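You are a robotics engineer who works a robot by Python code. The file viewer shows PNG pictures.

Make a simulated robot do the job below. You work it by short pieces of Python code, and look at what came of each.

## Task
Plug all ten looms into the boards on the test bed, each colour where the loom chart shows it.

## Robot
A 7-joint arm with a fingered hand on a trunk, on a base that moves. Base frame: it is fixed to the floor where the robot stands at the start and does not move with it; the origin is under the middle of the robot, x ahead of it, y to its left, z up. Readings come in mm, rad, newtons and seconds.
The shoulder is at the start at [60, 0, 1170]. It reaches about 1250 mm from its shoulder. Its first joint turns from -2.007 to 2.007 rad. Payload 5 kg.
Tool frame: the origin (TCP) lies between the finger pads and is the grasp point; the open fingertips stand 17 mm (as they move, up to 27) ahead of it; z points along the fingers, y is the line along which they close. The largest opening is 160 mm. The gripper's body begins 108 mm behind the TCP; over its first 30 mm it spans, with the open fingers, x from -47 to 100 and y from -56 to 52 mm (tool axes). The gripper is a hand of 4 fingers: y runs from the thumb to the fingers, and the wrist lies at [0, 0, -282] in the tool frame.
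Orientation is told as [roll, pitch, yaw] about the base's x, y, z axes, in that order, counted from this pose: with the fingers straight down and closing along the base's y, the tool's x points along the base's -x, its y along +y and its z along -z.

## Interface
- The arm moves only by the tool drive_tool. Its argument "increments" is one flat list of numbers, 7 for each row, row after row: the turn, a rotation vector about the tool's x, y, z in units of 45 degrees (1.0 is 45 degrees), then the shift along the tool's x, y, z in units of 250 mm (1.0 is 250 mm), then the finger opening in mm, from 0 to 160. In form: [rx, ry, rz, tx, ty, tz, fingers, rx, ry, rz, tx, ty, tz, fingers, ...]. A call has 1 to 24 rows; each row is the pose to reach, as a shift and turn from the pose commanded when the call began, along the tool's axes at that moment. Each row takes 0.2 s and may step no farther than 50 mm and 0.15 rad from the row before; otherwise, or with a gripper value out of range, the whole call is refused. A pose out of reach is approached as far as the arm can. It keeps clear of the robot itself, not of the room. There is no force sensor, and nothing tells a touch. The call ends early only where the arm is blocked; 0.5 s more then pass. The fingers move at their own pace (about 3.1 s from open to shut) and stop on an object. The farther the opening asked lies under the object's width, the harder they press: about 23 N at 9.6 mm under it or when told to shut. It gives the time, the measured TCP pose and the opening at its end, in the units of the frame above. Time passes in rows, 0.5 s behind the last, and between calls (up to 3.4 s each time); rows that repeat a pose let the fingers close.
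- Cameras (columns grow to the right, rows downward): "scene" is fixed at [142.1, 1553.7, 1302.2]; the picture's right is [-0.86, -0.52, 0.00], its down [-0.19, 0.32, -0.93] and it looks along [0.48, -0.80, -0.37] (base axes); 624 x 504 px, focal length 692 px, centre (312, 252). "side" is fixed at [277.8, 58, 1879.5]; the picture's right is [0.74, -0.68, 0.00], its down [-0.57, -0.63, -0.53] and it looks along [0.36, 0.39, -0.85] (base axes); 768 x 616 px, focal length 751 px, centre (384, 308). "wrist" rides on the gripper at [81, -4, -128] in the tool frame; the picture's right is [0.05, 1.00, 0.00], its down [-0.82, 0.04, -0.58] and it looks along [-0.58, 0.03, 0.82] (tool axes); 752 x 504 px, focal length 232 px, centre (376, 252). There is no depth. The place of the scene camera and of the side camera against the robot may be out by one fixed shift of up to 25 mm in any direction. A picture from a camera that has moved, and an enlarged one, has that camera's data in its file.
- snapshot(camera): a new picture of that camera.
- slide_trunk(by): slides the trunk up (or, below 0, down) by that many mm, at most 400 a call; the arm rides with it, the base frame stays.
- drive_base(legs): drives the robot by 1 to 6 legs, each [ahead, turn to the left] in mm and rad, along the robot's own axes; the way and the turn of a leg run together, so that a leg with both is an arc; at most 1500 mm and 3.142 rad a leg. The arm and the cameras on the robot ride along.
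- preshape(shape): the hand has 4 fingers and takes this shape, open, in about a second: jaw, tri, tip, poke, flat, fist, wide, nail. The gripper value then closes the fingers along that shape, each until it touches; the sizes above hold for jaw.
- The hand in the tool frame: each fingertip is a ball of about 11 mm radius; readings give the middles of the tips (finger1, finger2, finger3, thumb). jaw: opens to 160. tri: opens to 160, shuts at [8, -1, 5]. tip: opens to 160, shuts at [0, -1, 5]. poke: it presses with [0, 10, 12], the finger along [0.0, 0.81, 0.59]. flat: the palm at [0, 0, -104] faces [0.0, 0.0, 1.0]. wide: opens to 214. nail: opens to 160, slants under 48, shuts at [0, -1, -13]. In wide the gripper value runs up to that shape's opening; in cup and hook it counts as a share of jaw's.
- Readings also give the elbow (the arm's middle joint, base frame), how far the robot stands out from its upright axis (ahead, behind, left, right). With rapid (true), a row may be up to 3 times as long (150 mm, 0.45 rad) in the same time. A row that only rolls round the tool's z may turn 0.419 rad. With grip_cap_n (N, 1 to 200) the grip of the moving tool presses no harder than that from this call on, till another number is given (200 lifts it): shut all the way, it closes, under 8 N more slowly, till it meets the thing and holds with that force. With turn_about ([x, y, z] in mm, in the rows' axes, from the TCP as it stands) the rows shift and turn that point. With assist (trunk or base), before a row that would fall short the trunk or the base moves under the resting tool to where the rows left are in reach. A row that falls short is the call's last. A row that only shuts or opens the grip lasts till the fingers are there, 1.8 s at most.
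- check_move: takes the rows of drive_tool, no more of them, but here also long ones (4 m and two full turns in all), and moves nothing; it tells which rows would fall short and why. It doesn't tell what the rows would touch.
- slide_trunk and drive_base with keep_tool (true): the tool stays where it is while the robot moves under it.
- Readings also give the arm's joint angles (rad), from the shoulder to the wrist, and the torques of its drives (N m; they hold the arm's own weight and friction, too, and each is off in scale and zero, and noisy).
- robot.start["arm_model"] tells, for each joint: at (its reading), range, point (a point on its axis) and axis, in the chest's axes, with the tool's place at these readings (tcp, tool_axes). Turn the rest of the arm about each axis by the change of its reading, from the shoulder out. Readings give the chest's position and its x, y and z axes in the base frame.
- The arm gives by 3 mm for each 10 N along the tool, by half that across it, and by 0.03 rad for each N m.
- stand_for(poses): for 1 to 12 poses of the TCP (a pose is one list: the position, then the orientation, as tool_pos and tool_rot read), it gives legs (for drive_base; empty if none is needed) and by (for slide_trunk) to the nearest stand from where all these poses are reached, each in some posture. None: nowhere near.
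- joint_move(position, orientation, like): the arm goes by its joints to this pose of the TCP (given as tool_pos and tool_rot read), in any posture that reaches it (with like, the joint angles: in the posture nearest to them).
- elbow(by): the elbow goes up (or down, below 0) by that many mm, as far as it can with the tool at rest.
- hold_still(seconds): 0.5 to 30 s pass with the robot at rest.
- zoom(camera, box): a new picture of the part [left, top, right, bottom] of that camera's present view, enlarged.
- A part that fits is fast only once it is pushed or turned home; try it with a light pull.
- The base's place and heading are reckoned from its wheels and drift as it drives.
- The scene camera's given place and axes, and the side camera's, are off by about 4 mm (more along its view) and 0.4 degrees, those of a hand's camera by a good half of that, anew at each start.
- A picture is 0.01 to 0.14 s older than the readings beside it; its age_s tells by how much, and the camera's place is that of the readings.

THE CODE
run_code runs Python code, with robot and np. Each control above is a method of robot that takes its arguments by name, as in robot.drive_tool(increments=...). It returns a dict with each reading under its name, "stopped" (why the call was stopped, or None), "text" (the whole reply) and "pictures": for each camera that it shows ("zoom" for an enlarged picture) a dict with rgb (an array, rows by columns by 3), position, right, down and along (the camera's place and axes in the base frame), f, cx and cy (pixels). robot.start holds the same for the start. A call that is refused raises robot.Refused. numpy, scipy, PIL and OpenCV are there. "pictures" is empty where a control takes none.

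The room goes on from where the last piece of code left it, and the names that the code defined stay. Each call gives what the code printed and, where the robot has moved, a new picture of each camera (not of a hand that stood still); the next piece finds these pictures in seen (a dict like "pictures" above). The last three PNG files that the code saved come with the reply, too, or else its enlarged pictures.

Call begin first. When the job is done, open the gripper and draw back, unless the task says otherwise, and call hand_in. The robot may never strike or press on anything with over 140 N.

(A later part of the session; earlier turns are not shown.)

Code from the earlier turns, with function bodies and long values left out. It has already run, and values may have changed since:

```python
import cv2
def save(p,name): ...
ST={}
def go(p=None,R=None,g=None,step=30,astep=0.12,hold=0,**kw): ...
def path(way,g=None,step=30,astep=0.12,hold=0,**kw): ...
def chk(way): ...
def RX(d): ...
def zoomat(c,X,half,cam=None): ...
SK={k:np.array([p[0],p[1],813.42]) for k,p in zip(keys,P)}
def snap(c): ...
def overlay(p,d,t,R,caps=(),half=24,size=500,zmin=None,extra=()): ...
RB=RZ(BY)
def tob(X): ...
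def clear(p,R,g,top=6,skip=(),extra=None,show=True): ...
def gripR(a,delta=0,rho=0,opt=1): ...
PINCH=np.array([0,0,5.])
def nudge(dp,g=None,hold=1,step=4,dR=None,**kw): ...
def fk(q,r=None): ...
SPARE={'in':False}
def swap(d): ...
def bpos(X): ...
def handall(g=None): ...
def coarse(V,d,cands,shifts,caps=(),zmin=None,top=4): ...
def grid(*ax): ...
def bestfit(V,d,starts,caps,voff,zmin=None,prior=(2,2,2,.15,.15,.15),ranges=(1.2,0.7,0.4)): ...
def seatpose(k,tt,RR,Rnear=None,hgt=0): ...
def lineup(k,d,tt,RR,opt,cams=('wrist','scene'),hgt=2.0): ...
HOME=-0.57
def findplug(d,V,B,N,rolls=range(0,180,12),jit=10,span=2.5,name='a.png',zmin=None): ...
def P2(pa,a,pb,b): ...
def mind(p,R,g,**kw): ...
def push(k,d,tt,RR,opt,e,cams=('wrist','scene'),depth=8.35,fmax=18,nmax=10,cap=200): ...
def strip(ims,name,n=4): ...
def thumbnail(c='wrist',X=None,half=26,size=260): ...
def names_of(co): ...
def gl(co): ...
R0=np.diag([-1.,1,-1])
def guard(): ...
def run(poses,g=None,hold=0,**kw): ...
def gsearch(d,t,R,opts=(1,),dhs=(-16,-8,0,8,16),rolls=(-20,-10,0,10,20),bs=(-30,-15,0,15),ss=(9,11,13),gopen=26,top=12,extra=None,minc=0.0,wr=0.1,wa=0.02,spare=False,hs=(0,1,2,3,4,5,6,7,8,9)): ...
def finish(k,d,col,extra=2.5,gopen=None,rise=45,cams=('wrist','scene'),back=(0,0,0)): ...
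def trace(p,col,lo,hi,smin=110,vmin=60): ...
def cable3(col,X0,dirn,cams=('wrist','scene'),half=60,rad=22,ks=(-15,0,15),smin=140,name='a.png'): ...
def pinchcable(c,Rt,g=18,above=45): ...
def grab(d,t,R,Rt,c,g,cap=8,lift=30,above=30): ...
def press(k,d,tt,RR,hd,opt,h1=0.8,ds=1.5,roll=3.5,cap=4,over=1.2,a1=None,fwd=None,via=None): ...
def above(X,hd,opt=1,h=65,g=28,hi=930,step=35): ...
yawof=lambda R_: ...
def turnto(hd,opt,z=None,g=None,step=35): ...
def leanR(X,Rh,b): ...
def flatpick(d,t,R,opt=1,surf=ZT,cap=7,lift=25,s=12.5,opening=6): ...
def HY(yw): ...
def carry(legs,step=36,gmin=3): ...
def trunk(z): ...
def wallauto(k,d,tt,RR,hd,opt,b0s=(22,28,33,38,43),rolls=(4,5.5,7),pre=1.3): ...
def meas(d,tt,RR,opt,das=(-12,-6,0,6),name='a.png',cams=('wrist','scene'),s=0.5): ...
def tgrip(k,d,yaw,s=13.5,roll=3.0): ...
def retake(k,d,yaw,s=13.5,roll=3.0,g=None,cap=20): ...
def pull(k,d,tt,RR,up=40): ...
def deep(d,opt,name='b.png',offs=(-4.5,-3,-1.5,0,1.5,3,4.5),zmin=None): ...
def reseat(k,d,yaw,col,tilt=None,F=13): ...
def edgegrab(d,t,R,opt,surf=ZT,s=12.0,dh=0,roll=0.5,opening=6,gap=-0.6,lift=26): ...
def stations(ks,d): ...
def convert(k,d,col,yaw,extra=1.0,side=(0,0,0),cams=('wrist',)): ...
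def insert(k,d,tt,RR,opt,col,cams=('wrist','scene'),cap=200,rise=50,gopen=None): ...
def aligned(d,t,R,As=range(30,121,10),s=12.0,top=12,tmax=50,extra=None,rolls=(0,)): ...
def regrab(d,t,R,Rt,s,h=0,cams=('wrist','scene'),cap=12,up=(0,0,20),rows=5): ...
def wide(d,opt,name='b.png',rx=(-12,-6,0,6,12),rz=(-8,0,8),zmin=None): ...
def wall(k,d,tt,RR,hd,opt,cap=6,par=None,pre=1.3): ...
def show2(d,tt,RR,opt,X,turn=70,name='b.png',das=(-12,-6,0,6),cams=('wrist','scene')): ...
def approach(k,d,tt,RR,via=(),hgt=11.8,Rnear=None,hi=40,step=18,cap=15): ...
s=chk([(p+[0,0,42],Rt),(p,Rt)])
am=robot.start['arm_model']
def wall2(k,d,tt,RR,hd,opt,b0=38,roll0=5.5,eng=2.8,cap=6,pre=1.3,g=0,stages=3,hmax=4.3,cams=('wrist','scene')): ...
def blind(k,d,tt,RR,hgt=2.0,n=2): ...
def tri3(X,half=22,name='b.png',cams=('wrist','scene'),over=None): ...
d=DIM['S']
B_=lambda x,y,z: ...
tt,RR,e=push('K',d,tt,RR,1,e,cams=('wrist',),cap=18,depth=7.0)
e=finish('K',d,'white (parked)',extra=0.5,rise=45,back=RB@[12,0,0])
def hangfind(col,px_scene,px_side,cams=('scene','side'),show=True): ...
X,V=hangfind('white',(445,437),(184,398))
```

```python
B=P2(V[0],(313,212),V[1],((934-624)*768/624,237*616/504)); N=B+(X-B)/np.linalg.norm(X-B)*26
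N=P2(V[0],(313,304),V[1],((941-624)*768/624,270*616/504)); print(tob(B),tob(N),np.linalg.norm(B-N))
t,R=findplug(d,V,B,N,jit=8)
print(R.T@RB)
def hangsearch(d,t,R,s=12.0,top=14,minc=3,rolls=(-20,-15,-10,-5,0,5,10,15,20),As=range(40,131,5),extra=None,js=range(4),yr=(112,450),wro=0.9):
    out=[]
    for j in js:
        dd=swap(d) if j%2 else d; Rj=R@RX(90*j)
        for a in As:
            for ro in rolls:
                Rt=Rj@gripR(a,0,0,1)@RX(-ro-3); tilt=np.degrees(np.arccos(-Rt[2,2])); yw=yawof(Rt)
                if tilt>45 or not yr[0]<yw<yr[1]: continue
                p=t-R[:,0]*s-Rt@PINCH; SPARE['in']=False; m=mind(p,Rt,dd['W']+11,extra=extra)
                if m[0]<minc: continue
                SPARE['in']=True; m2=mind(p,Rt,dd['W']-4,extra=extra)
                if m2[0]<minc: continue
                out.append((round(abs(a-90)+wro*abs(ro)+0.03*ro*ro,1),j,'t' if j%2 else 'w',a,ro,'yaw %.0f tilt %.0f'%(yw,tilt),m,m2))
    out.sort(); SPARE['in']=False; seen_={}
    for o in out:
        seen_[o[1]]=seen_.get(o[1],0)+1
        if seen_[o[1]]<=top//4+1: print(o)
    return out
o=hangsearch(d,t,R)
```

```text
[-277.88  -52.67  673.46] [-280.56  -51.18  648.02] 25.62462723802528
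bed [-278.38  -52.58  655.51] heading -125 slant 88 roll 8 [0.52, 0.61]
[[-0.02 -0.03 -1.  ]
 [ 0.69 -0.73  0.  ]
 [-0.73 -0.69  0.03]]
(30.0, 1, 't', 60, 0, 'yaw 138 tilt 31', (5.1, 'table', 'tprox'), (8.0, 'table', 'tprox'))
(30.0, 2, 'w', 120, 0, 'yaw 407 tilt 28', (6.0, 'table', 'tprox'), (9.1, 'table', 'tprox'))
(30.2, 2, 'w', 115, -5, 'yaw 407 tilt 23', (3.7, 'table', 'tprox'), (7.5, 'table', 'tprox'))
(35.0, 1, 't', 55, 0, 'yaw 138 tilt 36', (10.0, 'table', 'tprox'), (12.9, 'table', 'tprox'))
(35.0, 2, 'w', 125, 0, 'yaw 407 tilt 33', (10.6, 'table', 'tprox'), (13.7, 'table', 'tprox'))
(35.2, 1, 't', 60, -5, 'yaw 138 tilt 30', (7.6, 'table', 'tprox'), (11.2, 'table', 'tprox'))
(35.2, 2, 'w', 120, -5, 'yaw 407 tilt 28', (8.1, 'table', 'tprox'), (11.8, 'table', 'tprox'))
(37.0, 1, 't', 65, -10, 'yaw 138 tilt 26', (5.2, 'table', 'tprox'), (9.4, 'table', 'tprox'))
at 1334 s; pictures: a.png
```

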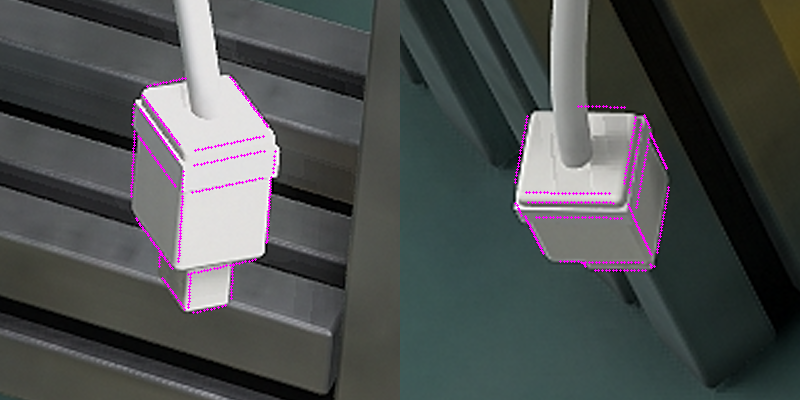

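```python
def hangpose(d,t,R,j,a,ro,s=12.0,h=0):
    dd=swap(d) if j%2 else d; Rj=R@RX(90*j); Rt=Rj@gripR(a,0,0,1)@RX(-ro-3)
    return dd,Rj,t+Rj@[-s,0,h]-Rt@PINCH,Rt
dd,Rj,p,Rt=hangpose(d,t,R,1,60,-2)
back=Rj[:,2].copy(); back[2]=0; back/=np.linalg.norm(back); print(back@RB,p,p+Rt@[0,0,-282])
turnto(250,1,z=1000); 
go(B_(-150,-150,1000),HY(150),step=35,astep=0.14)
way=[(B_(-230,-90,900),Rt),(p+back*45+[0,0,130],Rt),(p+back*45,Rt),(p,Rt)]
print(chk(way)); print(ST['q'],ST['r']['chest position'])
```

```text
[-0.69  0.73  0.  ] [407.39 736.8  671.82] [312.07 842.97 915.06]
would fall short: row 1, 2, 3, 4 (row 1: the arm would meet the robot's body; short by 29.0 mm and 0.122 rad; another posture of the arm reaches the last pose; with assist the robot looks for a place from which the rows are in reach)
fingertips at the last pose, as now bent (base frame): [[337.0, 636.0, 706.0], [396.0, 722.0, 668.0], [299.0, 671.0, 675.0], [424.0, 753.0, 668.0]]
[-0.47 -0.02 -0.26  1.9  -0.04  1.29  2.31] [13.1, 562.6, 879.1]
at 1342 s; pictures: scene, wrist, side
```

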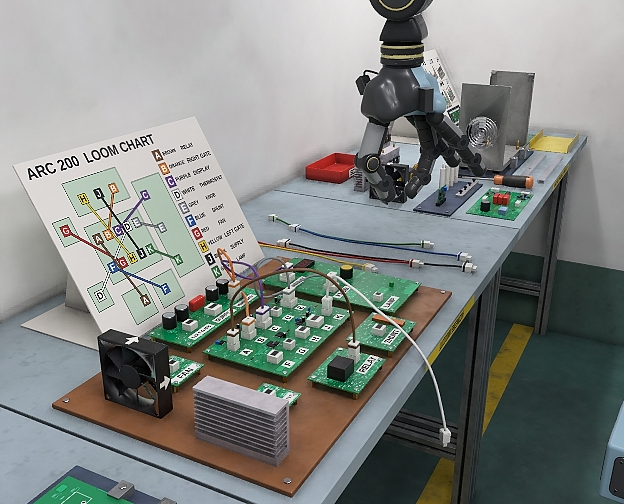

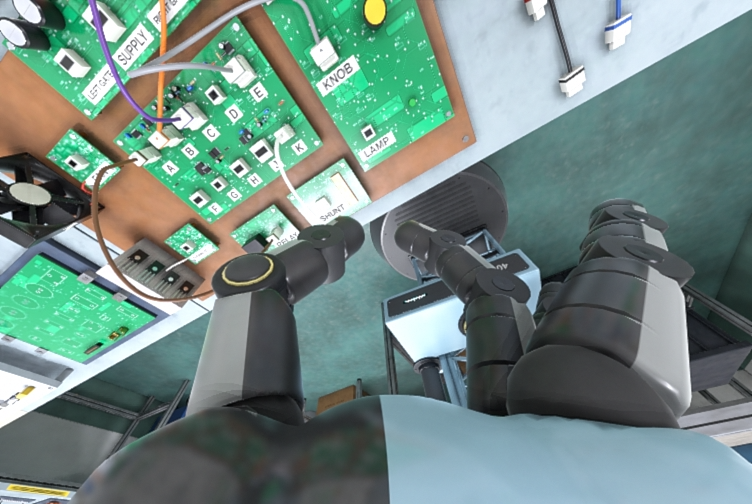

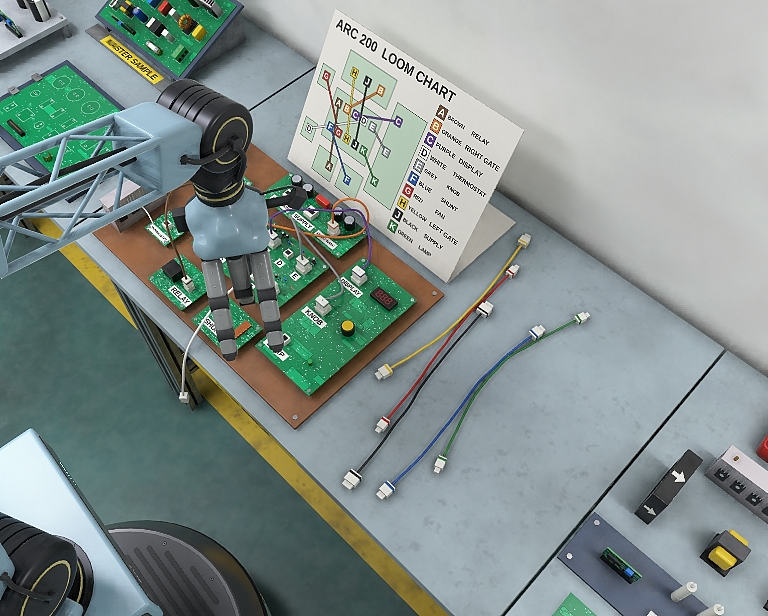

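```python
def chk1(way):
    s=chk(way); return s.split('\n')[0][:170]
Rm=HY(145)
for way in ([(B_(-230,-110,870),Rm)],[(B_(-230,-110,870),Rm),(B_(-310,-60,830),Rm)],[(B_(-230,-110,870),Rm),(B_(-310,-60,830),Rm),(B_(-315,-20,760),Rm),(p+back*45,Rt),(p,Rt)],
            [(B_(-230,-110,870),Rm),(p+back*45,Rt),(p,Rt)],[(p,Rt)]):
    print(chk1(way))
from scipy.spatial.transform import Rotation as Rot
def rpy(R_): 
    return Rot.from_matrix(R_@R0.T).as_euler('xyz')
print(rpy(ST['R']),ST['r']['tool_rot'])
print(robot.stand_for(poses=[list(p)+list(rpy(Rt)),list(p+back*45)+list(rpy(Rt))])['text'])
```

```text
every row is in reach
every row is in reach
would fall short: row 4, 5 (row 4: the arm can't take that pose from this posture; short by 77.0 mm and 0.471 rad; another posture of the arm reaches the last pose; with 
would fall short: row 2, 3 (row 2: joint 7 at its end (1 is at the shoulder); short by 140.0 mm and 0.314 rad; another posture of the arm reaches the last pose; with assi
would fall short: row 1 (row 1: joint 7 at its end (1 is at the shoulder); short by 166.0 mm and 0.262 rad; another posture of the arm reaches the last pose; with assist 
[0.05 0.   2.62] [0.05, 0.004, 2.617]
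legs: []
by: 0.0
at 1342 s; pictures: scene, wrist, side
```

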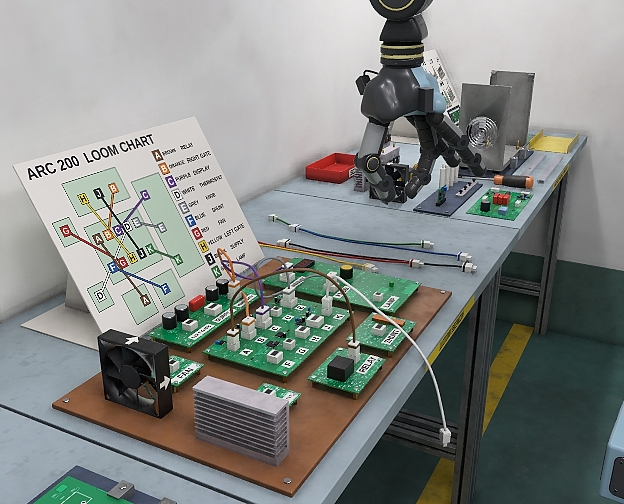

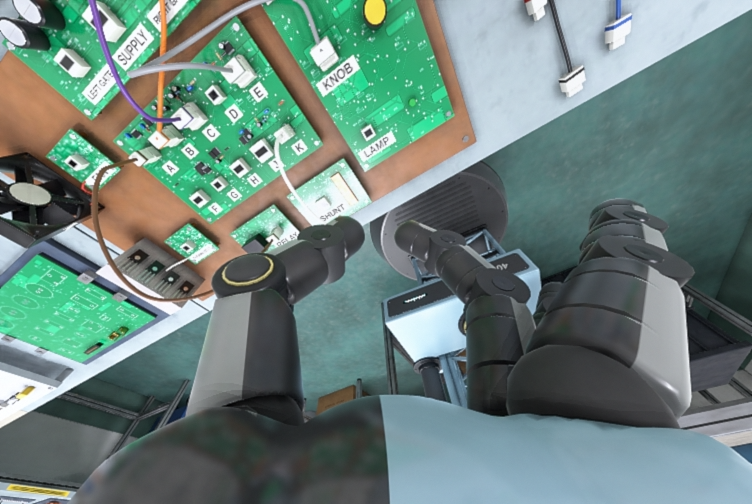

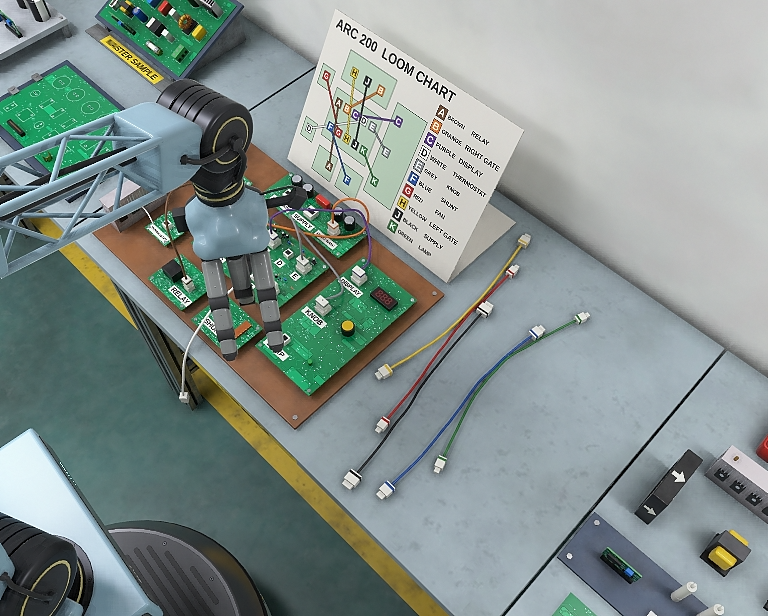

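```python
from scipy.optimize import least_squares
RNG=np.array(am['range'])
def ik(p,Rt,chest,q0=None):
    dz=chest-ST['r']['chest position'][2]; q0=np.array(ST['q'] if q0 is None else q0,float)
    def f(q):
        p_,R_=fk(q)[:2]; return np.r_[(p_+[0,0,dz]-p)/100,Rot.from_matrix(R_@Rt.T).as_rotvec()*3,0.05*(q[2]+0.2),0.002*(q-q0)]
    s=least_squares(f,q0); return s.x,np.linalg.norm(s.fun[:6])
def hangsearch2(d,t,R,s=12.0,minc=4,js=range(4),chests=(900,1000,1100,1200),top=10,extra=None,spins=(-24,-16,-8,0,8,16,24)):
    out=[]
    for j in js:
        dd=swap(d) if j%2 else d
        for sp in spins:
            Rj=R@RX(90*j+sp)
            for ro in (-10,-5,0,5,10):
                for a in sorted(range(50,131,5),key=lambda a:abs(a-90)):
                    Rt=Rj@gripR(a,0,0,1)@RX(-ro-3); tilt=np.degrees(np.arccos(-Rt[2,2]))
                    if tilt>42: continue
                    p=t-R[:,0]*s-Rt@PINCH; SPARE['in']=False; m=mind(p,Rt,dd['W']+13,extra=extra)
                    if m[0]<minc: continue
                    SPARE['in']=True; m2=mind(p,Rt,dd['W']-4,extra=extra)
                    if m2[0]<minc: continue
                    out.append((round(abs(a-90)+0.7*abs(ro)+0.012*sp*sp,1),j,'t' if j%2 else 'w',a,ro,sp,'yaw %.0f tilt %.0f'%(yawof(Rt),tilt),m,p,Rt)); break
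    out.sort(key=lambda o:o[0]); SPARE['in']=False; n=0
    for o in out:
        q0=ST['q'].copy(); q0[6]+=-np.radians(yawof(o[9])-yawof(ST['R'])); res=[]
        for c in chests:
            q,err=ik(o[8],o[9],c,q0)
            if err<0.02 and q[1]>0.02 and q[3]<2.5 and abs(q[6])<2.93 and abs(q[5])<1.9: res.append((c,q.round(2).tolist()))
        if res: print(o[:8],res[:2]); n+=1
        if n>=top: break
    return out
o=hangsearch2(d,t,R)
```

```text
(16.9, 2, 'w', 100, 0, 24, 'yaw 383 tilt 9', (4.3, 'table', 'palm-25')) [(1200, [-0.69, 1.1, -0.2, 2.43, -0.34, -0.56, -1.07])]
(18.1, 1, 't', 75, 0, -16, 'yaw 154 tilt 16', (4.7, 'table', 'tprox')) [(1100, [-0.89, 0.84, -0.2, 2.48, 0.58, -0.22, 2.22]), (1200, [-0.91, 1.1, -0.2, 2.37, 0.29, -0.33, 2.57])]
(18.1, 2, 'w', 105, 0, 16, 'yaw 391 tilt 13', (6.2, 'table', 'tprox')) [(1200, [-0.67, 1.13, -0.2, 2.46, -0.32, -0.7, -1.26])]
(18.9, 2, 'w', 95, -10, 24, 'yaw 383 tilt 9', (5.5, 'table', 'palm-25')) [(1100, [-0.79, 0.82, -0.2, 2.48, 0.03, -0.17, -1.36]), (1200, [-0.81, 1.08, -0.2, 2.37, -0.07, -0.32, -1.2])]
(20.1, 2, 'w', 100, -10, 16, 'yaw 391 tilt 11', (4.2, 'table', 'tprox')) [(1200, [-0.82, 1.11, -0.2, 2.42, -0.03, -0.5, -1.35])]
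(20.4, 1, 't', 80, -5, -24, 'yaw 161 tilt 9', (7.2, 'table', 'palm25')) [(1200, [-0.8, 1.09, -0.2, 2.41, -0.08, -0.44, 2.68])]
(20.4, 2, 'w', 100, -5, 24, 'yaw 383 tilt 9', (9.1, 'table', 'palm-25')) [(1200, [-0.76, 1.1, -0.2, 2.42, -0.18, -0.51, -1.14])]
(21.6, 1, 't', 75, -5, -16, 'yaw 154 tilt 15', (6.6, 'table', 'tprox')) [(1200, [-0.88, 1.11, -0.2, 2.41, 0.15, -0.46, 2.69])]
(21.6, 2, 'w', 105, -5, 16, 'yaw 391 tilt 14', (7.7, 'table', 'tprox')) [(1200, [-0.75, 1.13, -0.2, 2.46, -0.16, -0.68, -1.3])]
(21.9, 1, 't', 75, 0, -24, 'yaw 162 tilt 15', (9.0, 'table', 'palm25')) [(1200, [-0.9, 1.11, -0.2, 2.39, 0.23, -0.39, 2.49])]
at 1342 s; pictures: none, as the robot has not moved
```

```python
dd,Rj,p,Rt=hangpose(d,t,R@RX(-18),1,73,0); SPARE['in']=False; clear(p,Rt,dd['W']+13,top=3)
back=Rj[:,2].copy(); back[2]=0; back/=np.linalg.norm(back); print(back@RB,yawof(Rt))
go(B_(-225,-160,900),HY(158),g=dd['W']+13,step=30,astep=0.14,grip_cap_n=200)
trunk(1200)
way=[(B_(-320,-110,860),HY(158)),(p+back*45+[0,0,130],Rt),(p+back*45,Rt)]
s=chk1(way+[(p,Rt)]); print(s); assert s.startswith('every')
path(way[:2],step=30,hold=0); path(way[2:],step=20,hold=2); print(ST['q'])
```

```text
[(8.7, 'table', 'palm25'), (8.7, 'table', 'tprox'), (22.6, 'shb', 'cam')]
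[-0.88  0.48  0.  ] 155.7012649370869
trunk None 1199.6 [-0.33  0.48 -0.14  2.45  0.15  0.24  2.  ]
would fall short: row 1, 2, 3 (row 1: joint 4 at its end (1 is at the shoulder); short by 44.0 mm and 0.0 rad; another posture of the arm reaches the last pose; with assi
Traceback (most recent call last):
  File "code234", line 6, in <module>
    s=chk1(way+[(p,Rt)]); print(s); assert s.startswith('every')
                                           ~~~~~~~~~~~~^^^^^^^^^
AssertionError
at 1349 s; pictures: scene, wrist, side
```

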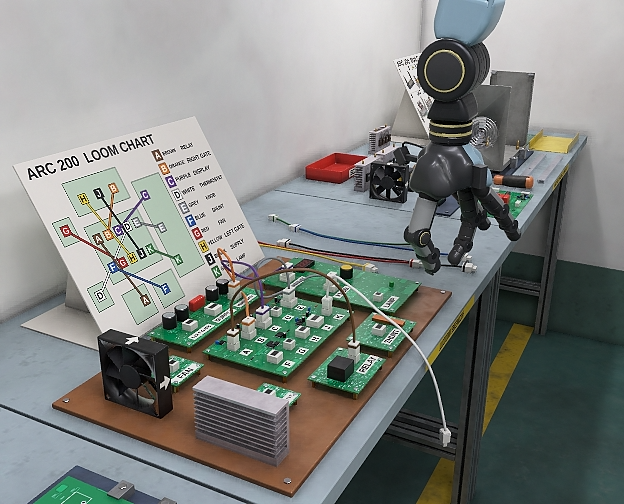

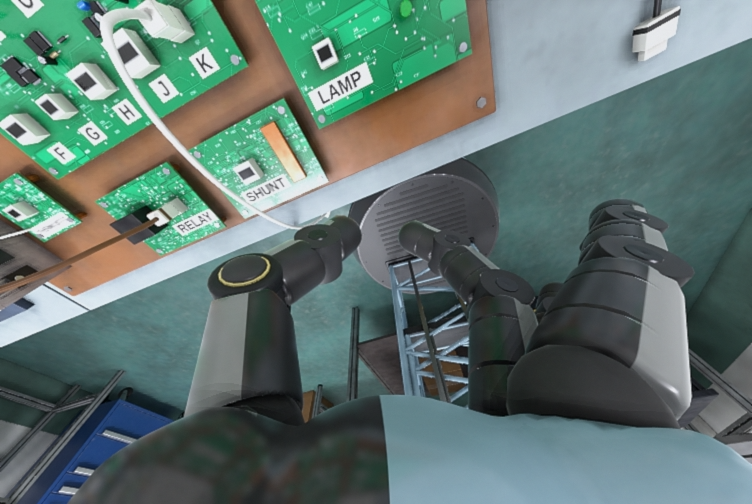

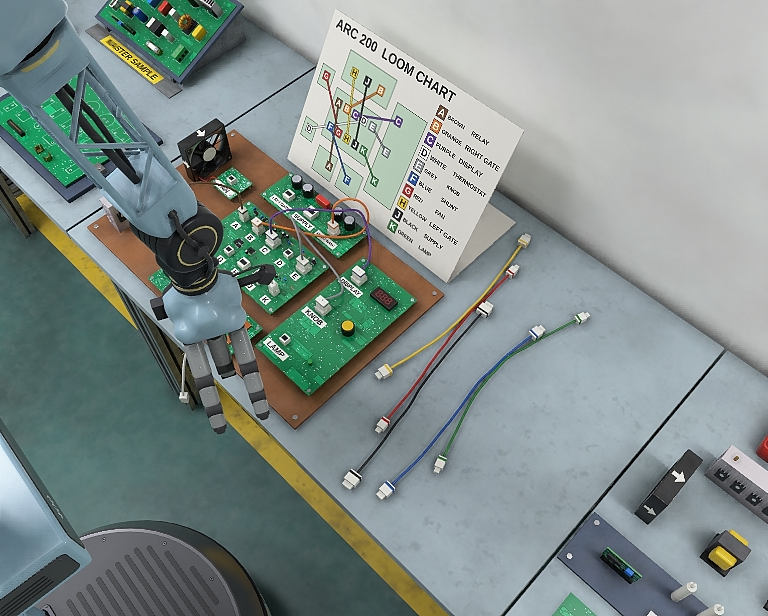

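```python
way=[(B_(-300,-110,850),HY(158)),(p+back*35+[0,0,120],Rt),(p+back*35,Rt)]
for c in (1300,1380,1450):
    print(c,[ik(X_,R_,c)[0].round(2).tolist() for X_,R_ in way+[(p,Rt)]])
trunk(1380)
s=chk1(way+[(p,Rt)]); print(s); assert s.startswith('every')
path(way[:2],step=30,hold=0); path(way[2:],step=20,hold=2); print(ST['q'])
```

```text
1300 [[-0.58, 0.88, -0.19, 2.5, -0.53, -0.23, 2.91], [-1.02, 1.07, -0.2, 2.43, 0.38, -0.36, 2.56], [-1.05, 1.35, -0.2, 2.24, 0.27, -0.42, 2.76], [-0.95, 1.34, -0.2, 2.22, 0.28, -0.42, 2.65]]
1380 [[-0.6, 1.09, -0.19, 2.41, -0.43, -0.35, 2.85], [-1.04, 1.26, -0.2, 2.31, 0.29, -0.41, 2.71], [-1.07, 1.52, -0.19, 2.09, 0.25, -0.42, 2.82], [-0.97, 1.51, -0.2, 2.07, 0.26, -0.42, 2.71]]
1450 [[-0.61, 1.26, -0.19, 2.31, -0.4, -0.41, 2.86], [-1.06, 1.42, -0.19, 2.19, 0.26, -0.42, 2.78], [-1.08, 1.66, -0.19, 1.94, 0.26, -0.4, 2.85], [-0.98, 1.65, -0.19, 1.92, 0.27, -0.41, 2.74]]
trunk None 1325.3 [-0.25  0.8  -0.04  2.39  0.06 -0.02  2.1 ]
every row is in reach
[-0.85  1.39 -0.04  2.2   0.56 -0.53  2.34]
at 1356 s; pictures: scene, wrist, side
```

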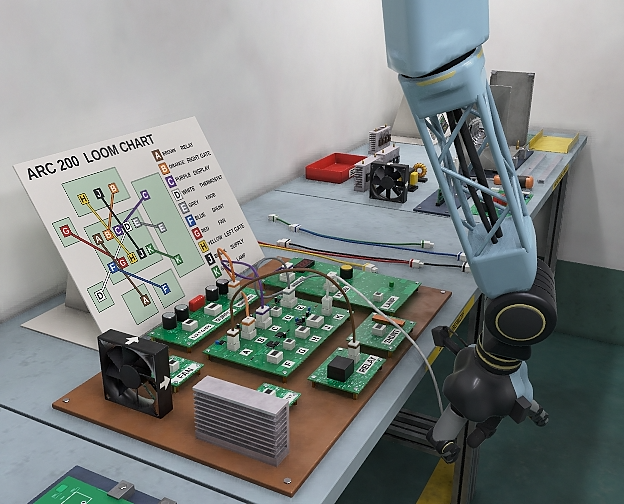

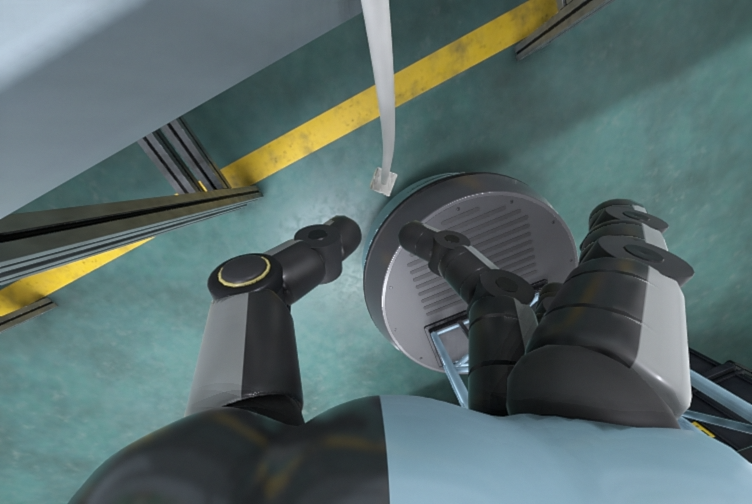

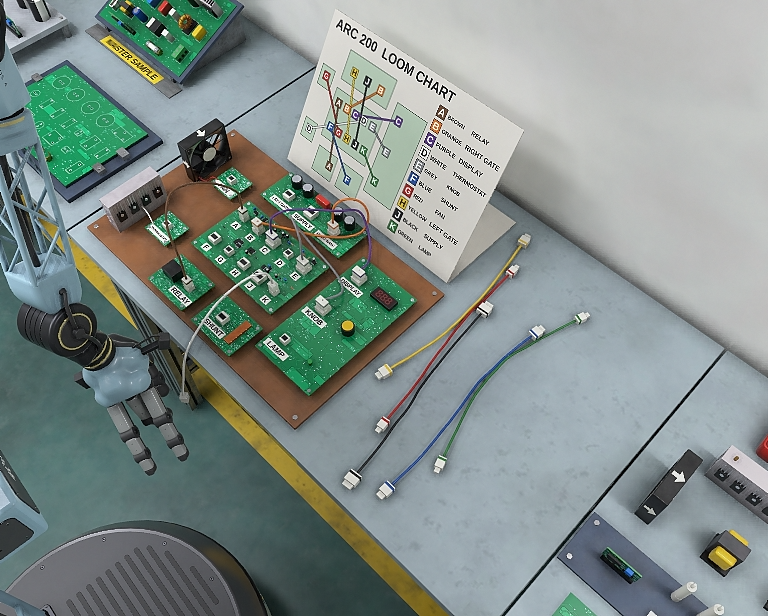

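```python
def refit(d,t,R,cams=('wrist','side'),span=4,name='b.png',pr=.2):
    V=[zoomat(c_,t,30) for c_ in cams]; caps=handall()
    st=coarse(V,d,[(t,R)],grid((span,.7),(span,.7),(span,.7)),caps,top=2)
    t2,R2,q,OF=bestfit(V,d,st,caps,[0.8 if c_=='wrist' else 0.15 for c_ in cams],prior=(3,3,3,pr,pr,pr),ranges=(2,1.2,.7,.4))
    save(np.hstack([overlay(p_,d,t2+of,R2,size=400,half=24,caps=caps) for p_,of in zip(V,OF)]),name)
    print('moved',t2-t,q,OF[0],'turn',np.degrees(Rot.from_matrix(R.T@R2).as_rotvec()).round(1)); return t2,R2,OF[0],q
t2,R2,of,q=refit(d,t,R)
if min(q)>0.45:
    dd,Rj,p2,Rt2=hangpose(d,t2+of,R@RX(-18),1,73,0); print(p2-p)
    go(p2+back*14,Rt,step=8,hold=3)
    t2,R2,of,q=refit(d,t2,R2,name='a.png')
```

```text
moved [-0.22 -1.26  2.23] [0.45, 0.71] [1.2  0.78 0.38] turn [ 0.2  1.3 -0.6]
at 1356 s; pictures: b.png
```

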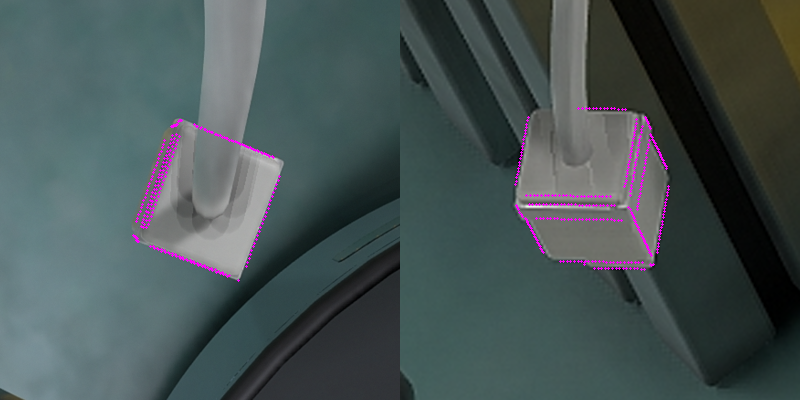

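```python
def onray(tw,tref):
    w=snap('wrist'); u=tw-w['position']; u/=np.linalg.norm(u); return tw+u*((tref-tw)[2]/u[2])
tw=onray(t2+of,t); dd,Rj,p2,Rt2=hangpose(d,tw,R@RX(-18),1,73,0); print(p2-p)
go(p2+back*12,Rt,step=8,hold=4)
t2,R2,of,q=refit(d,t,R,cams=('wrist',),span=3,name='a.png',pr=0.08); tw=onray(t2+of,t); print(hangpose(d,tw,R@RX(-18),1,73,0)[2]-p2)
V=tri3(t+[0,0,10],45,cams=('wrist','scene','side'))
```

```text
[ 0.8  -0.73  0.  ]
moved [-2.52 -1.72 -2.26] [0.68] [-0. -0.  0.] turn [ 0.4 -5.4 -1.1]
[-2.82 -0.89  0.  ]
at 1358 s; pictures: scene, wrist, side, a.png, b.png
```

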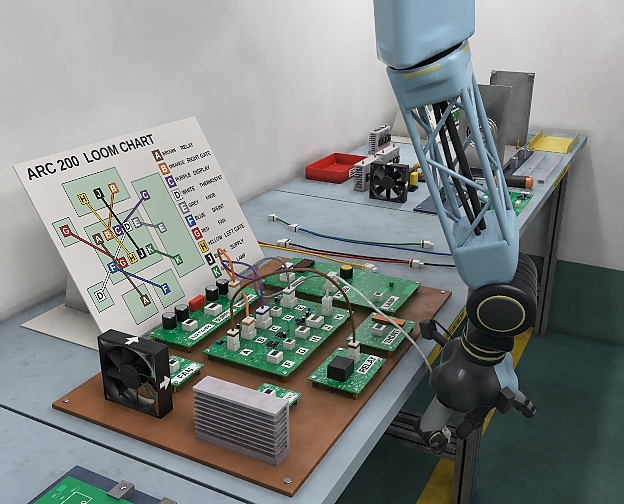

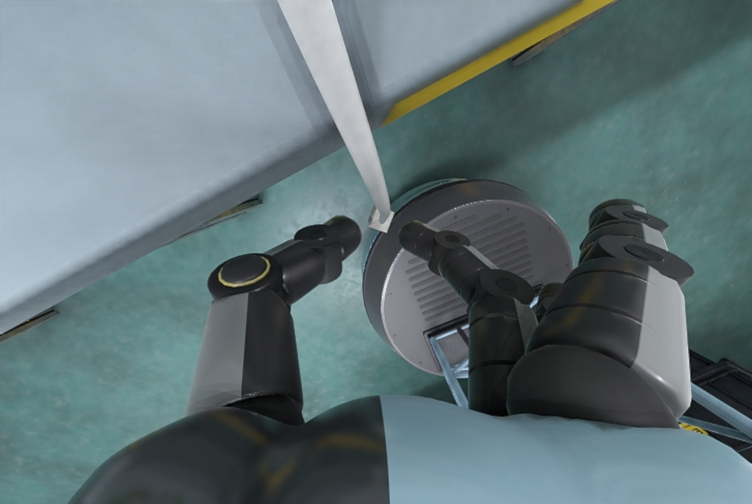

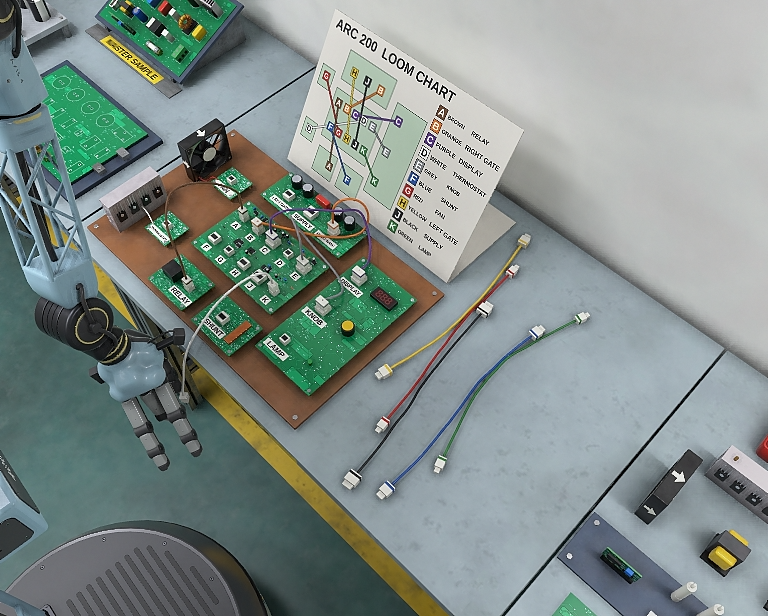

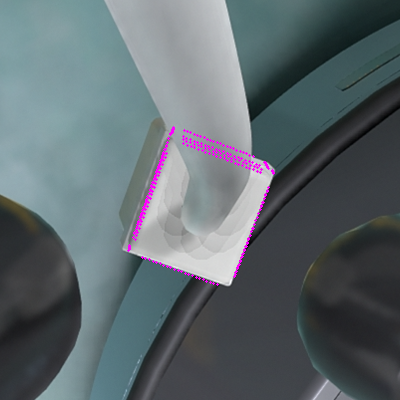

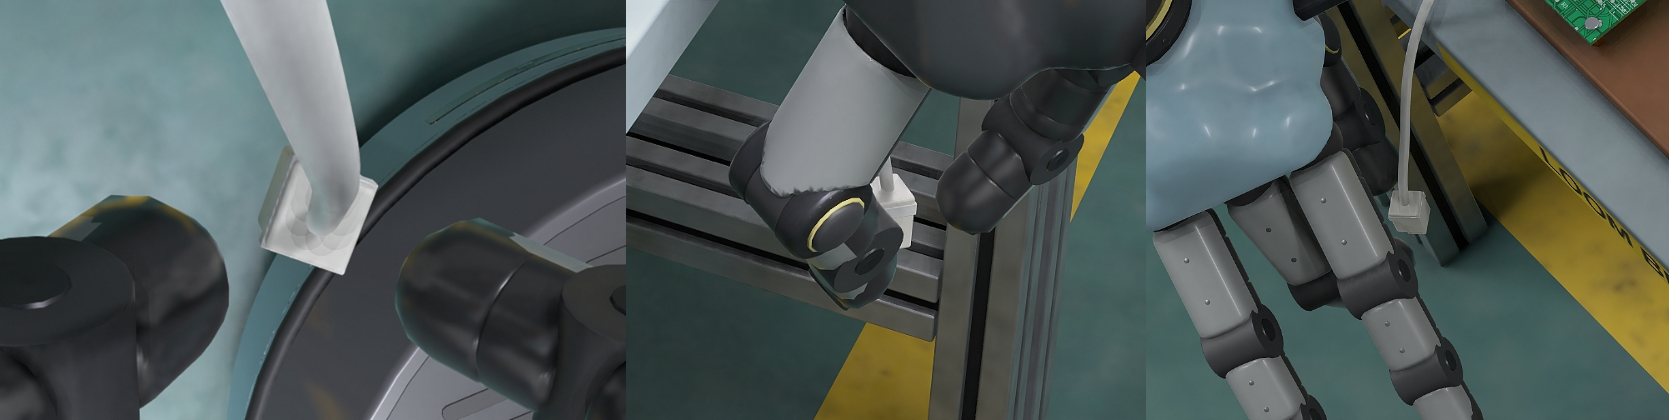

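```python
def hangclose(d,t,R,Rt,s=12.0,h=0,cap=12,cams=('wrist',),zref=None,rows=6):
    t2,R2,of,q=refit(d,t,R,cams=cams,span=2.5,name='a.png',pr=0.04); assert q[0]>0.45
    c=t2+of-R2[:,0]*16; c=onray(c,t-R[:,0]*16)+R[:,0]*(16-s)
    w=snap('wrist'); e=c+Rt[:,0]*-h-(w['tp']+w['tR']@PINCH); print('pinch error',e,e@Rt)
    return e
go(p2+back*1.5,Rt,step=6,hold=4)
e=hangclose(d,t,R,Rt)
if np.linalg.norm(e)>0.7: nudge(e,hold=3); e=hangclose(d,t,R,Rt)
```

```text
moved [ 1.39 -0.66  1.6 ] [0.45] [0. 0. 0.] turn [ 0.2  1.3 -0.7]
Traceback (most recent call last):
  File "code238", line 7, in <module>
    e=hangclose(d,t,R,Rt)
  File "code238", line 2, in hangclose
    t2,R2,of,q=refit(d,t,R,cams=cams,span=2.5,name='a.png',pr=0.04); assert q[0]>0.45
                                                                            ^^^^^^^^^
AssertionError
at 1359 s; pictures: scene, wrist, side, a.png
```

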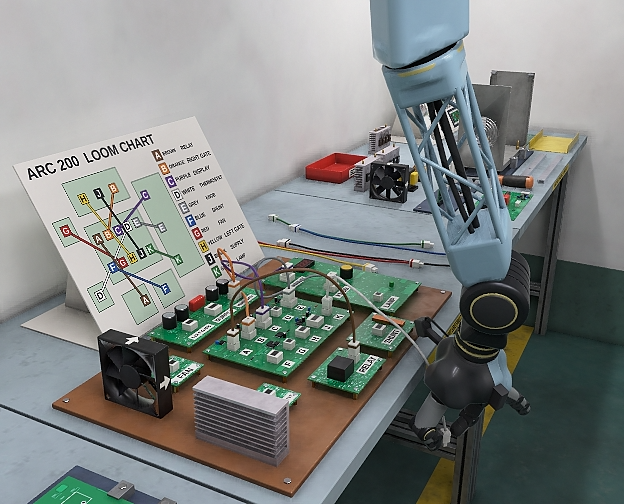

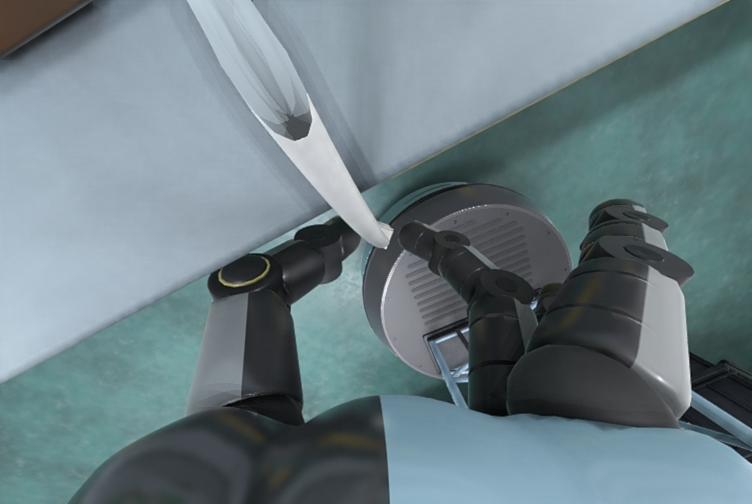

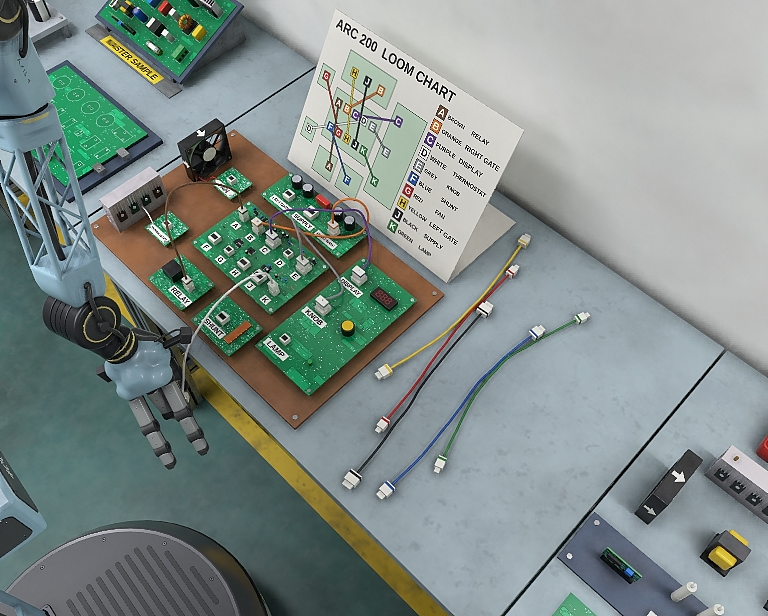

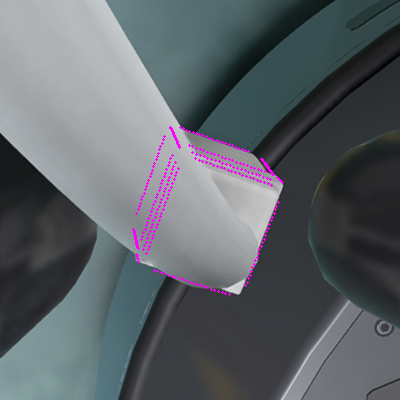

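```python
t2,R2,of,q=refit(d,t,R,cams=('wrist',),span=2.5,name='a.png',pr=0.04)
c=onray(t2+of-R2[:,0]*16,t-R[:,0]*16)+R[:,0]*4; w=snap('wrist'); e=c-(w['tp']+w['tR']@PINCH); print(e,e@Rt)
assert np.linalg.norm(e)<3.5
nudge(e*0.9,hold=1)
nudge([0,0,0],g=0,hold=8,grip_cap_n=12); SPARE['in']=True; print(ST['r']['grip_width'],ST['r']['fingertips'])
G=gripR(73,0,0,1)@RX(-3); RR=G.T; tt=PINCH+RR@[12,0,0]
nudge(back*14+[0,0,22],step=8,hold=1,g=max(0,dd['W']-8.5))
tt,RR=meas(dd,tt,RR,1,das=(-8,0,8),s=1.5,cams=('wrist','scene'),name='b.png')
```

```text
moved [ 1.33 -0.67  1.4 ] [0.43] [0. 0. 0.] turn [ 0.2  1.3 -0.6]
[ 1.31 -1.01  1.73] [ 2.03  0.48 -1.16]
9.7 [[29.7, 97.1, 4.1], [0.3, 14.4, 6.4], [-29.6, 94.9, 3.5], [-0.3, -15.6, 2.7]]
bed [-290.59  -45.98  678.62] n [-0.02  0.02 -1.  ] [0.73, 0.83] a=71.7 pinch [-11.55  -0.13   0.36] y [-0.1   0.99 -0.06] g 9.7
at 1364 s; pictures: scene, wrist, side, a.png, b.png
```

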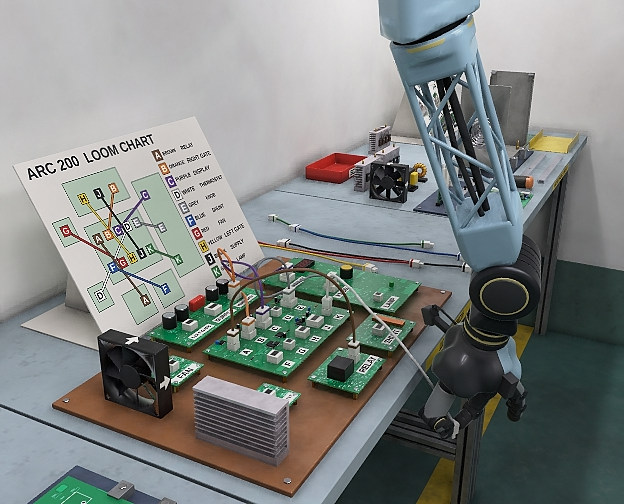

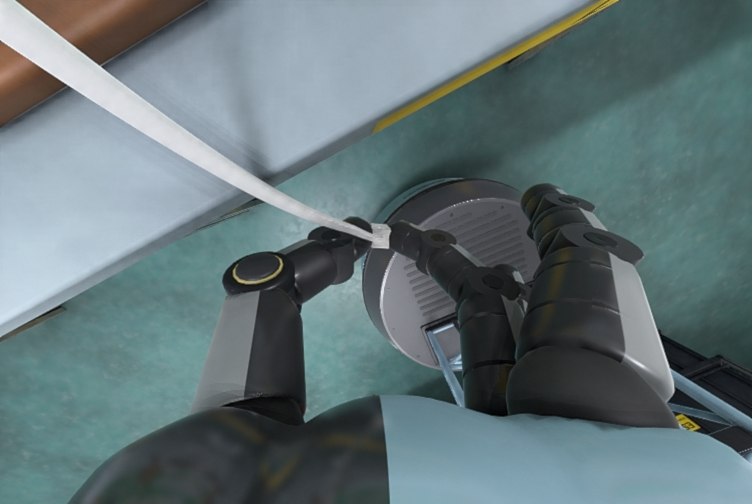

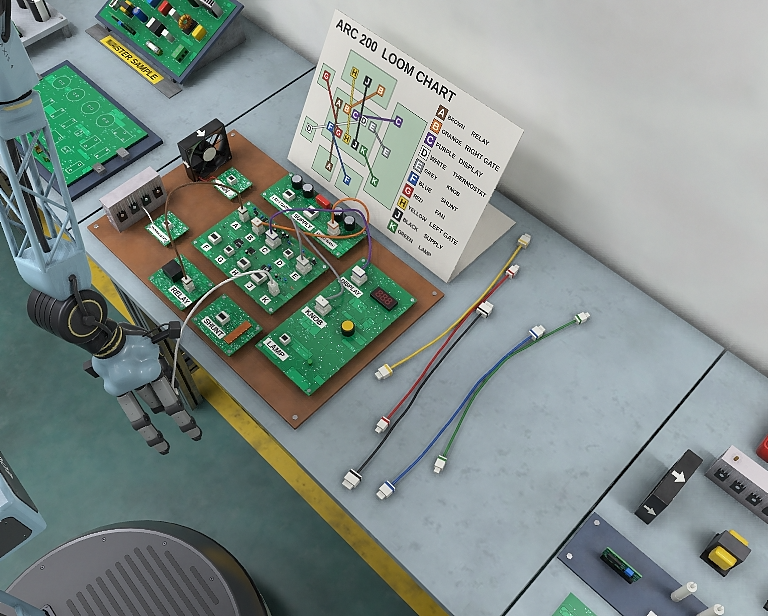

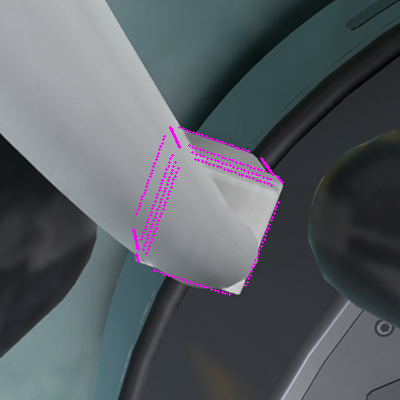

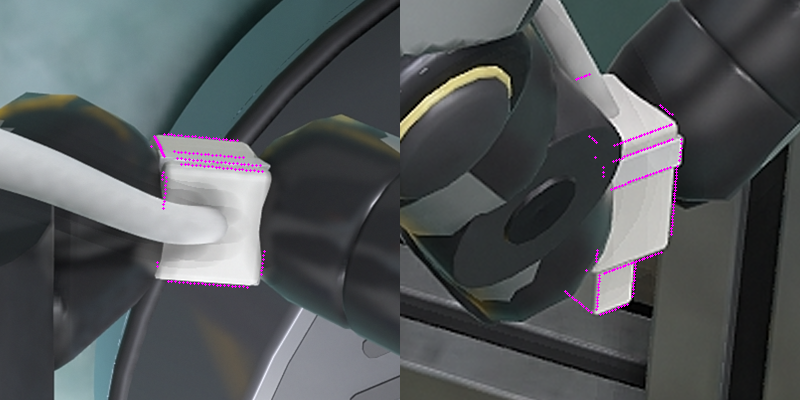

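```python
way=[(ST['p']+[0,0,125]+back*5,Rt),(B_(-275,-110,865),HY(165)),(B_(-215,-150,920),HY(200))]
s=chk1(way); print(s); assert s.startswith('every')
path(way,step=22,astep=0.12); print(ST['r']['grip_width'],ST['q'])
SPARE['in']=True
for yw in (450,):
    pe,Re=seatpose('D',tt,RR,Rnear=HY(yw),hgt=HOME); clear(pe,Re,8,skip=('sD',),top=8); SPARE['in']=False; clear(pe,Re,17,skip=('sD',),top=8); SPARE['in']=True
    for c in (800,900,1000):
        q0=np.array([-0.4,0.4,-0.1,1.7,0,1.2,-2.6]); print(c,ik(pe,Re,c,q0))
V=tri3(SK['D']+RB@[10,0,0],45,cams=('scene','side'))
```

```text
every row is in reach
9.8 [-0.29  0.76 -0.07  2.41 -0.26 -0.03  1.71]
[(-2.0, 'far', 'tnail'), (2.1, 'far', 'ttip'), (5.1, 'mainb', 'tnail'), (11.2, 'pK', 'sp30'), (12.1, 'mid', 'ftip'), (15.2, 'sH', 'sp-30'), (15.5, 'sJ', 'sp-30'), (17.9, 'pC', 'tj')]
[(-2.5, 'far', 'tnail'), (1.7, 'far', 'ttip'), (4.6, 'mainb', 'tnail'), (9.3, 'mid', 'ftip'), (11.7, 'mid', 'fnail'), (19.3, 'bed', 'tnail'), (19.7, 'pC', 'ttip'), (19.9, 'sC', 'ttip')]
800 (array([-0.6 ,  0.45, -0.2 ,  1.53, -0.2 ,  1.36, -2.83]), np.float64(6.855727899530968e-07))
900 (array([-0.6 ,  0.53, -0.2 ,  1.63, -0.2 ,  1.18, -2.79]), np.float64(3.5121288254116205e-07))
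1000 (array([-0.6 ,  0.64, -0.2 ,  1.7 , -0.19,  1.01, -2.75]), np.float64(4.019985868868659e-07))
at 1368 s; pictures: scene, wrist, side, b.png
```

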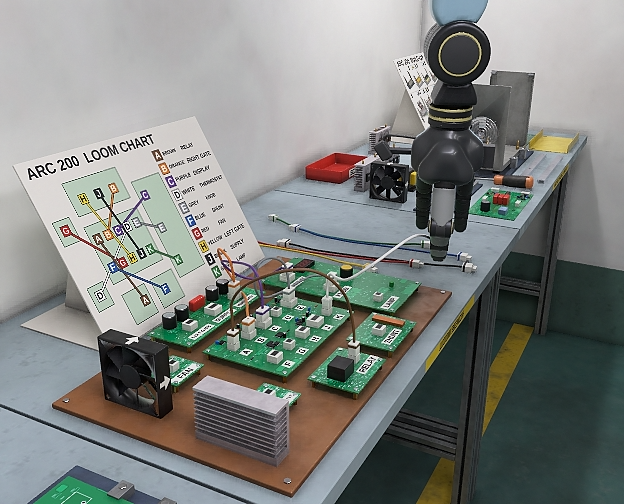

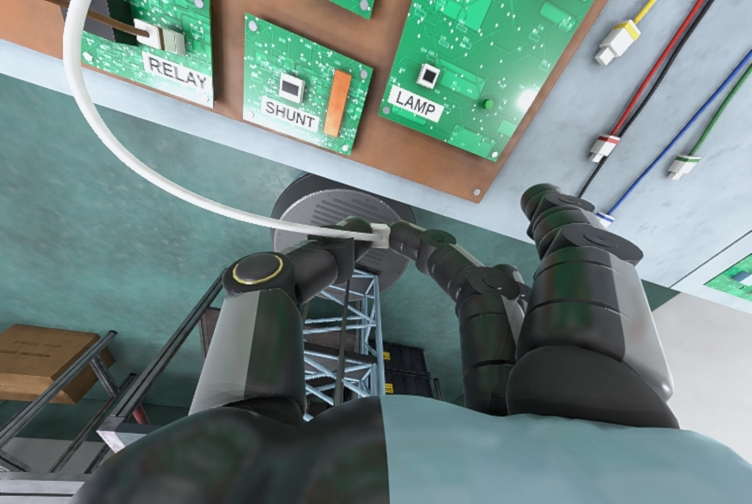

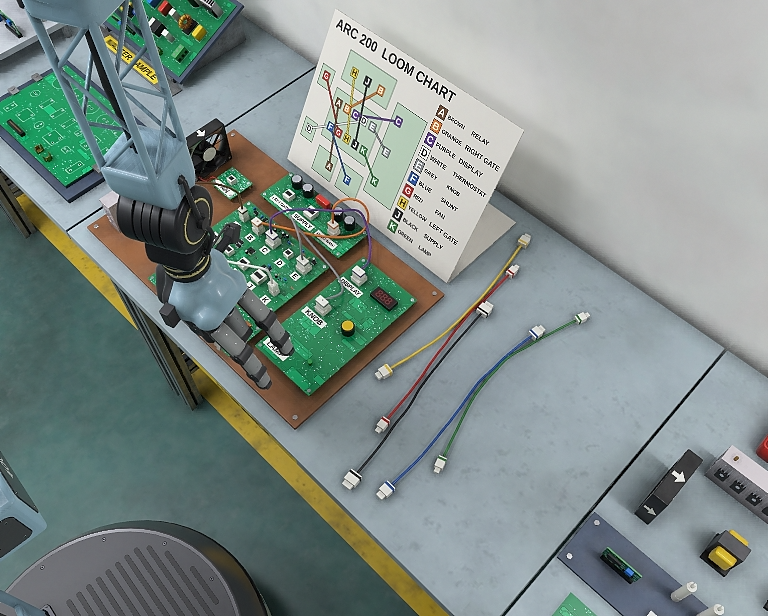

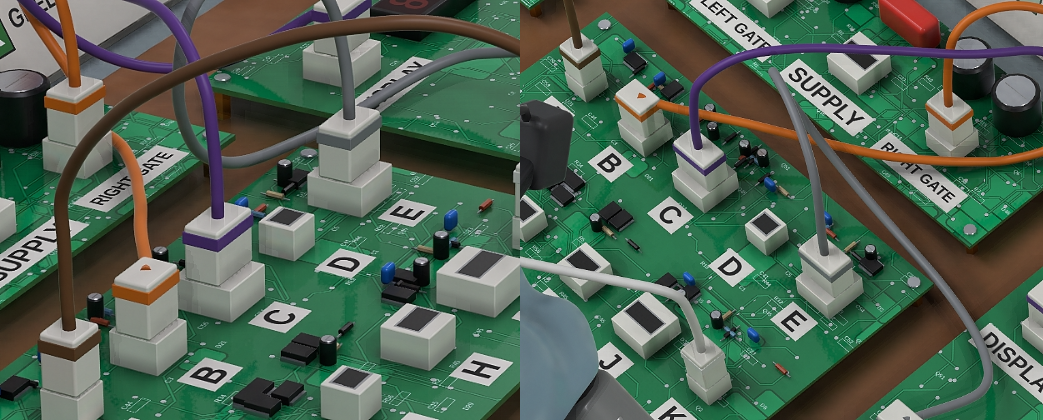

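```python
sc=lambda u,v:(u*624/520,v*504/420); sd=lambda u,v:((u-520)*768/523,v*616/420)
print('blue disc',tob(P2(V[0],sc(243,201),V[1],sd(769,181))))
go(B_(-160,-185,965),HY(225),step=22,astep=0.12); print(ST['q'])
trunk(960)
go(B_(-90,-200,990),HY(270),step=22,astep=0.12,hold=1); print(ST['r']['grip_width'],ST['q'])
```

```text
blue disc [ 11.17 -30.03 821.55]
[-0.1   0.67  0.04  2.32 -0.5   0.14  1.39]
trunk None 963.6 [ 0.31  0.01  0.45  2.14 -0.05  0.96  0.94]
9.8 [ 0.34  0.12  0.46  1.96 -0.07  1.04  0.14]
at 1377 s; pictures: scene, wrist, side
```

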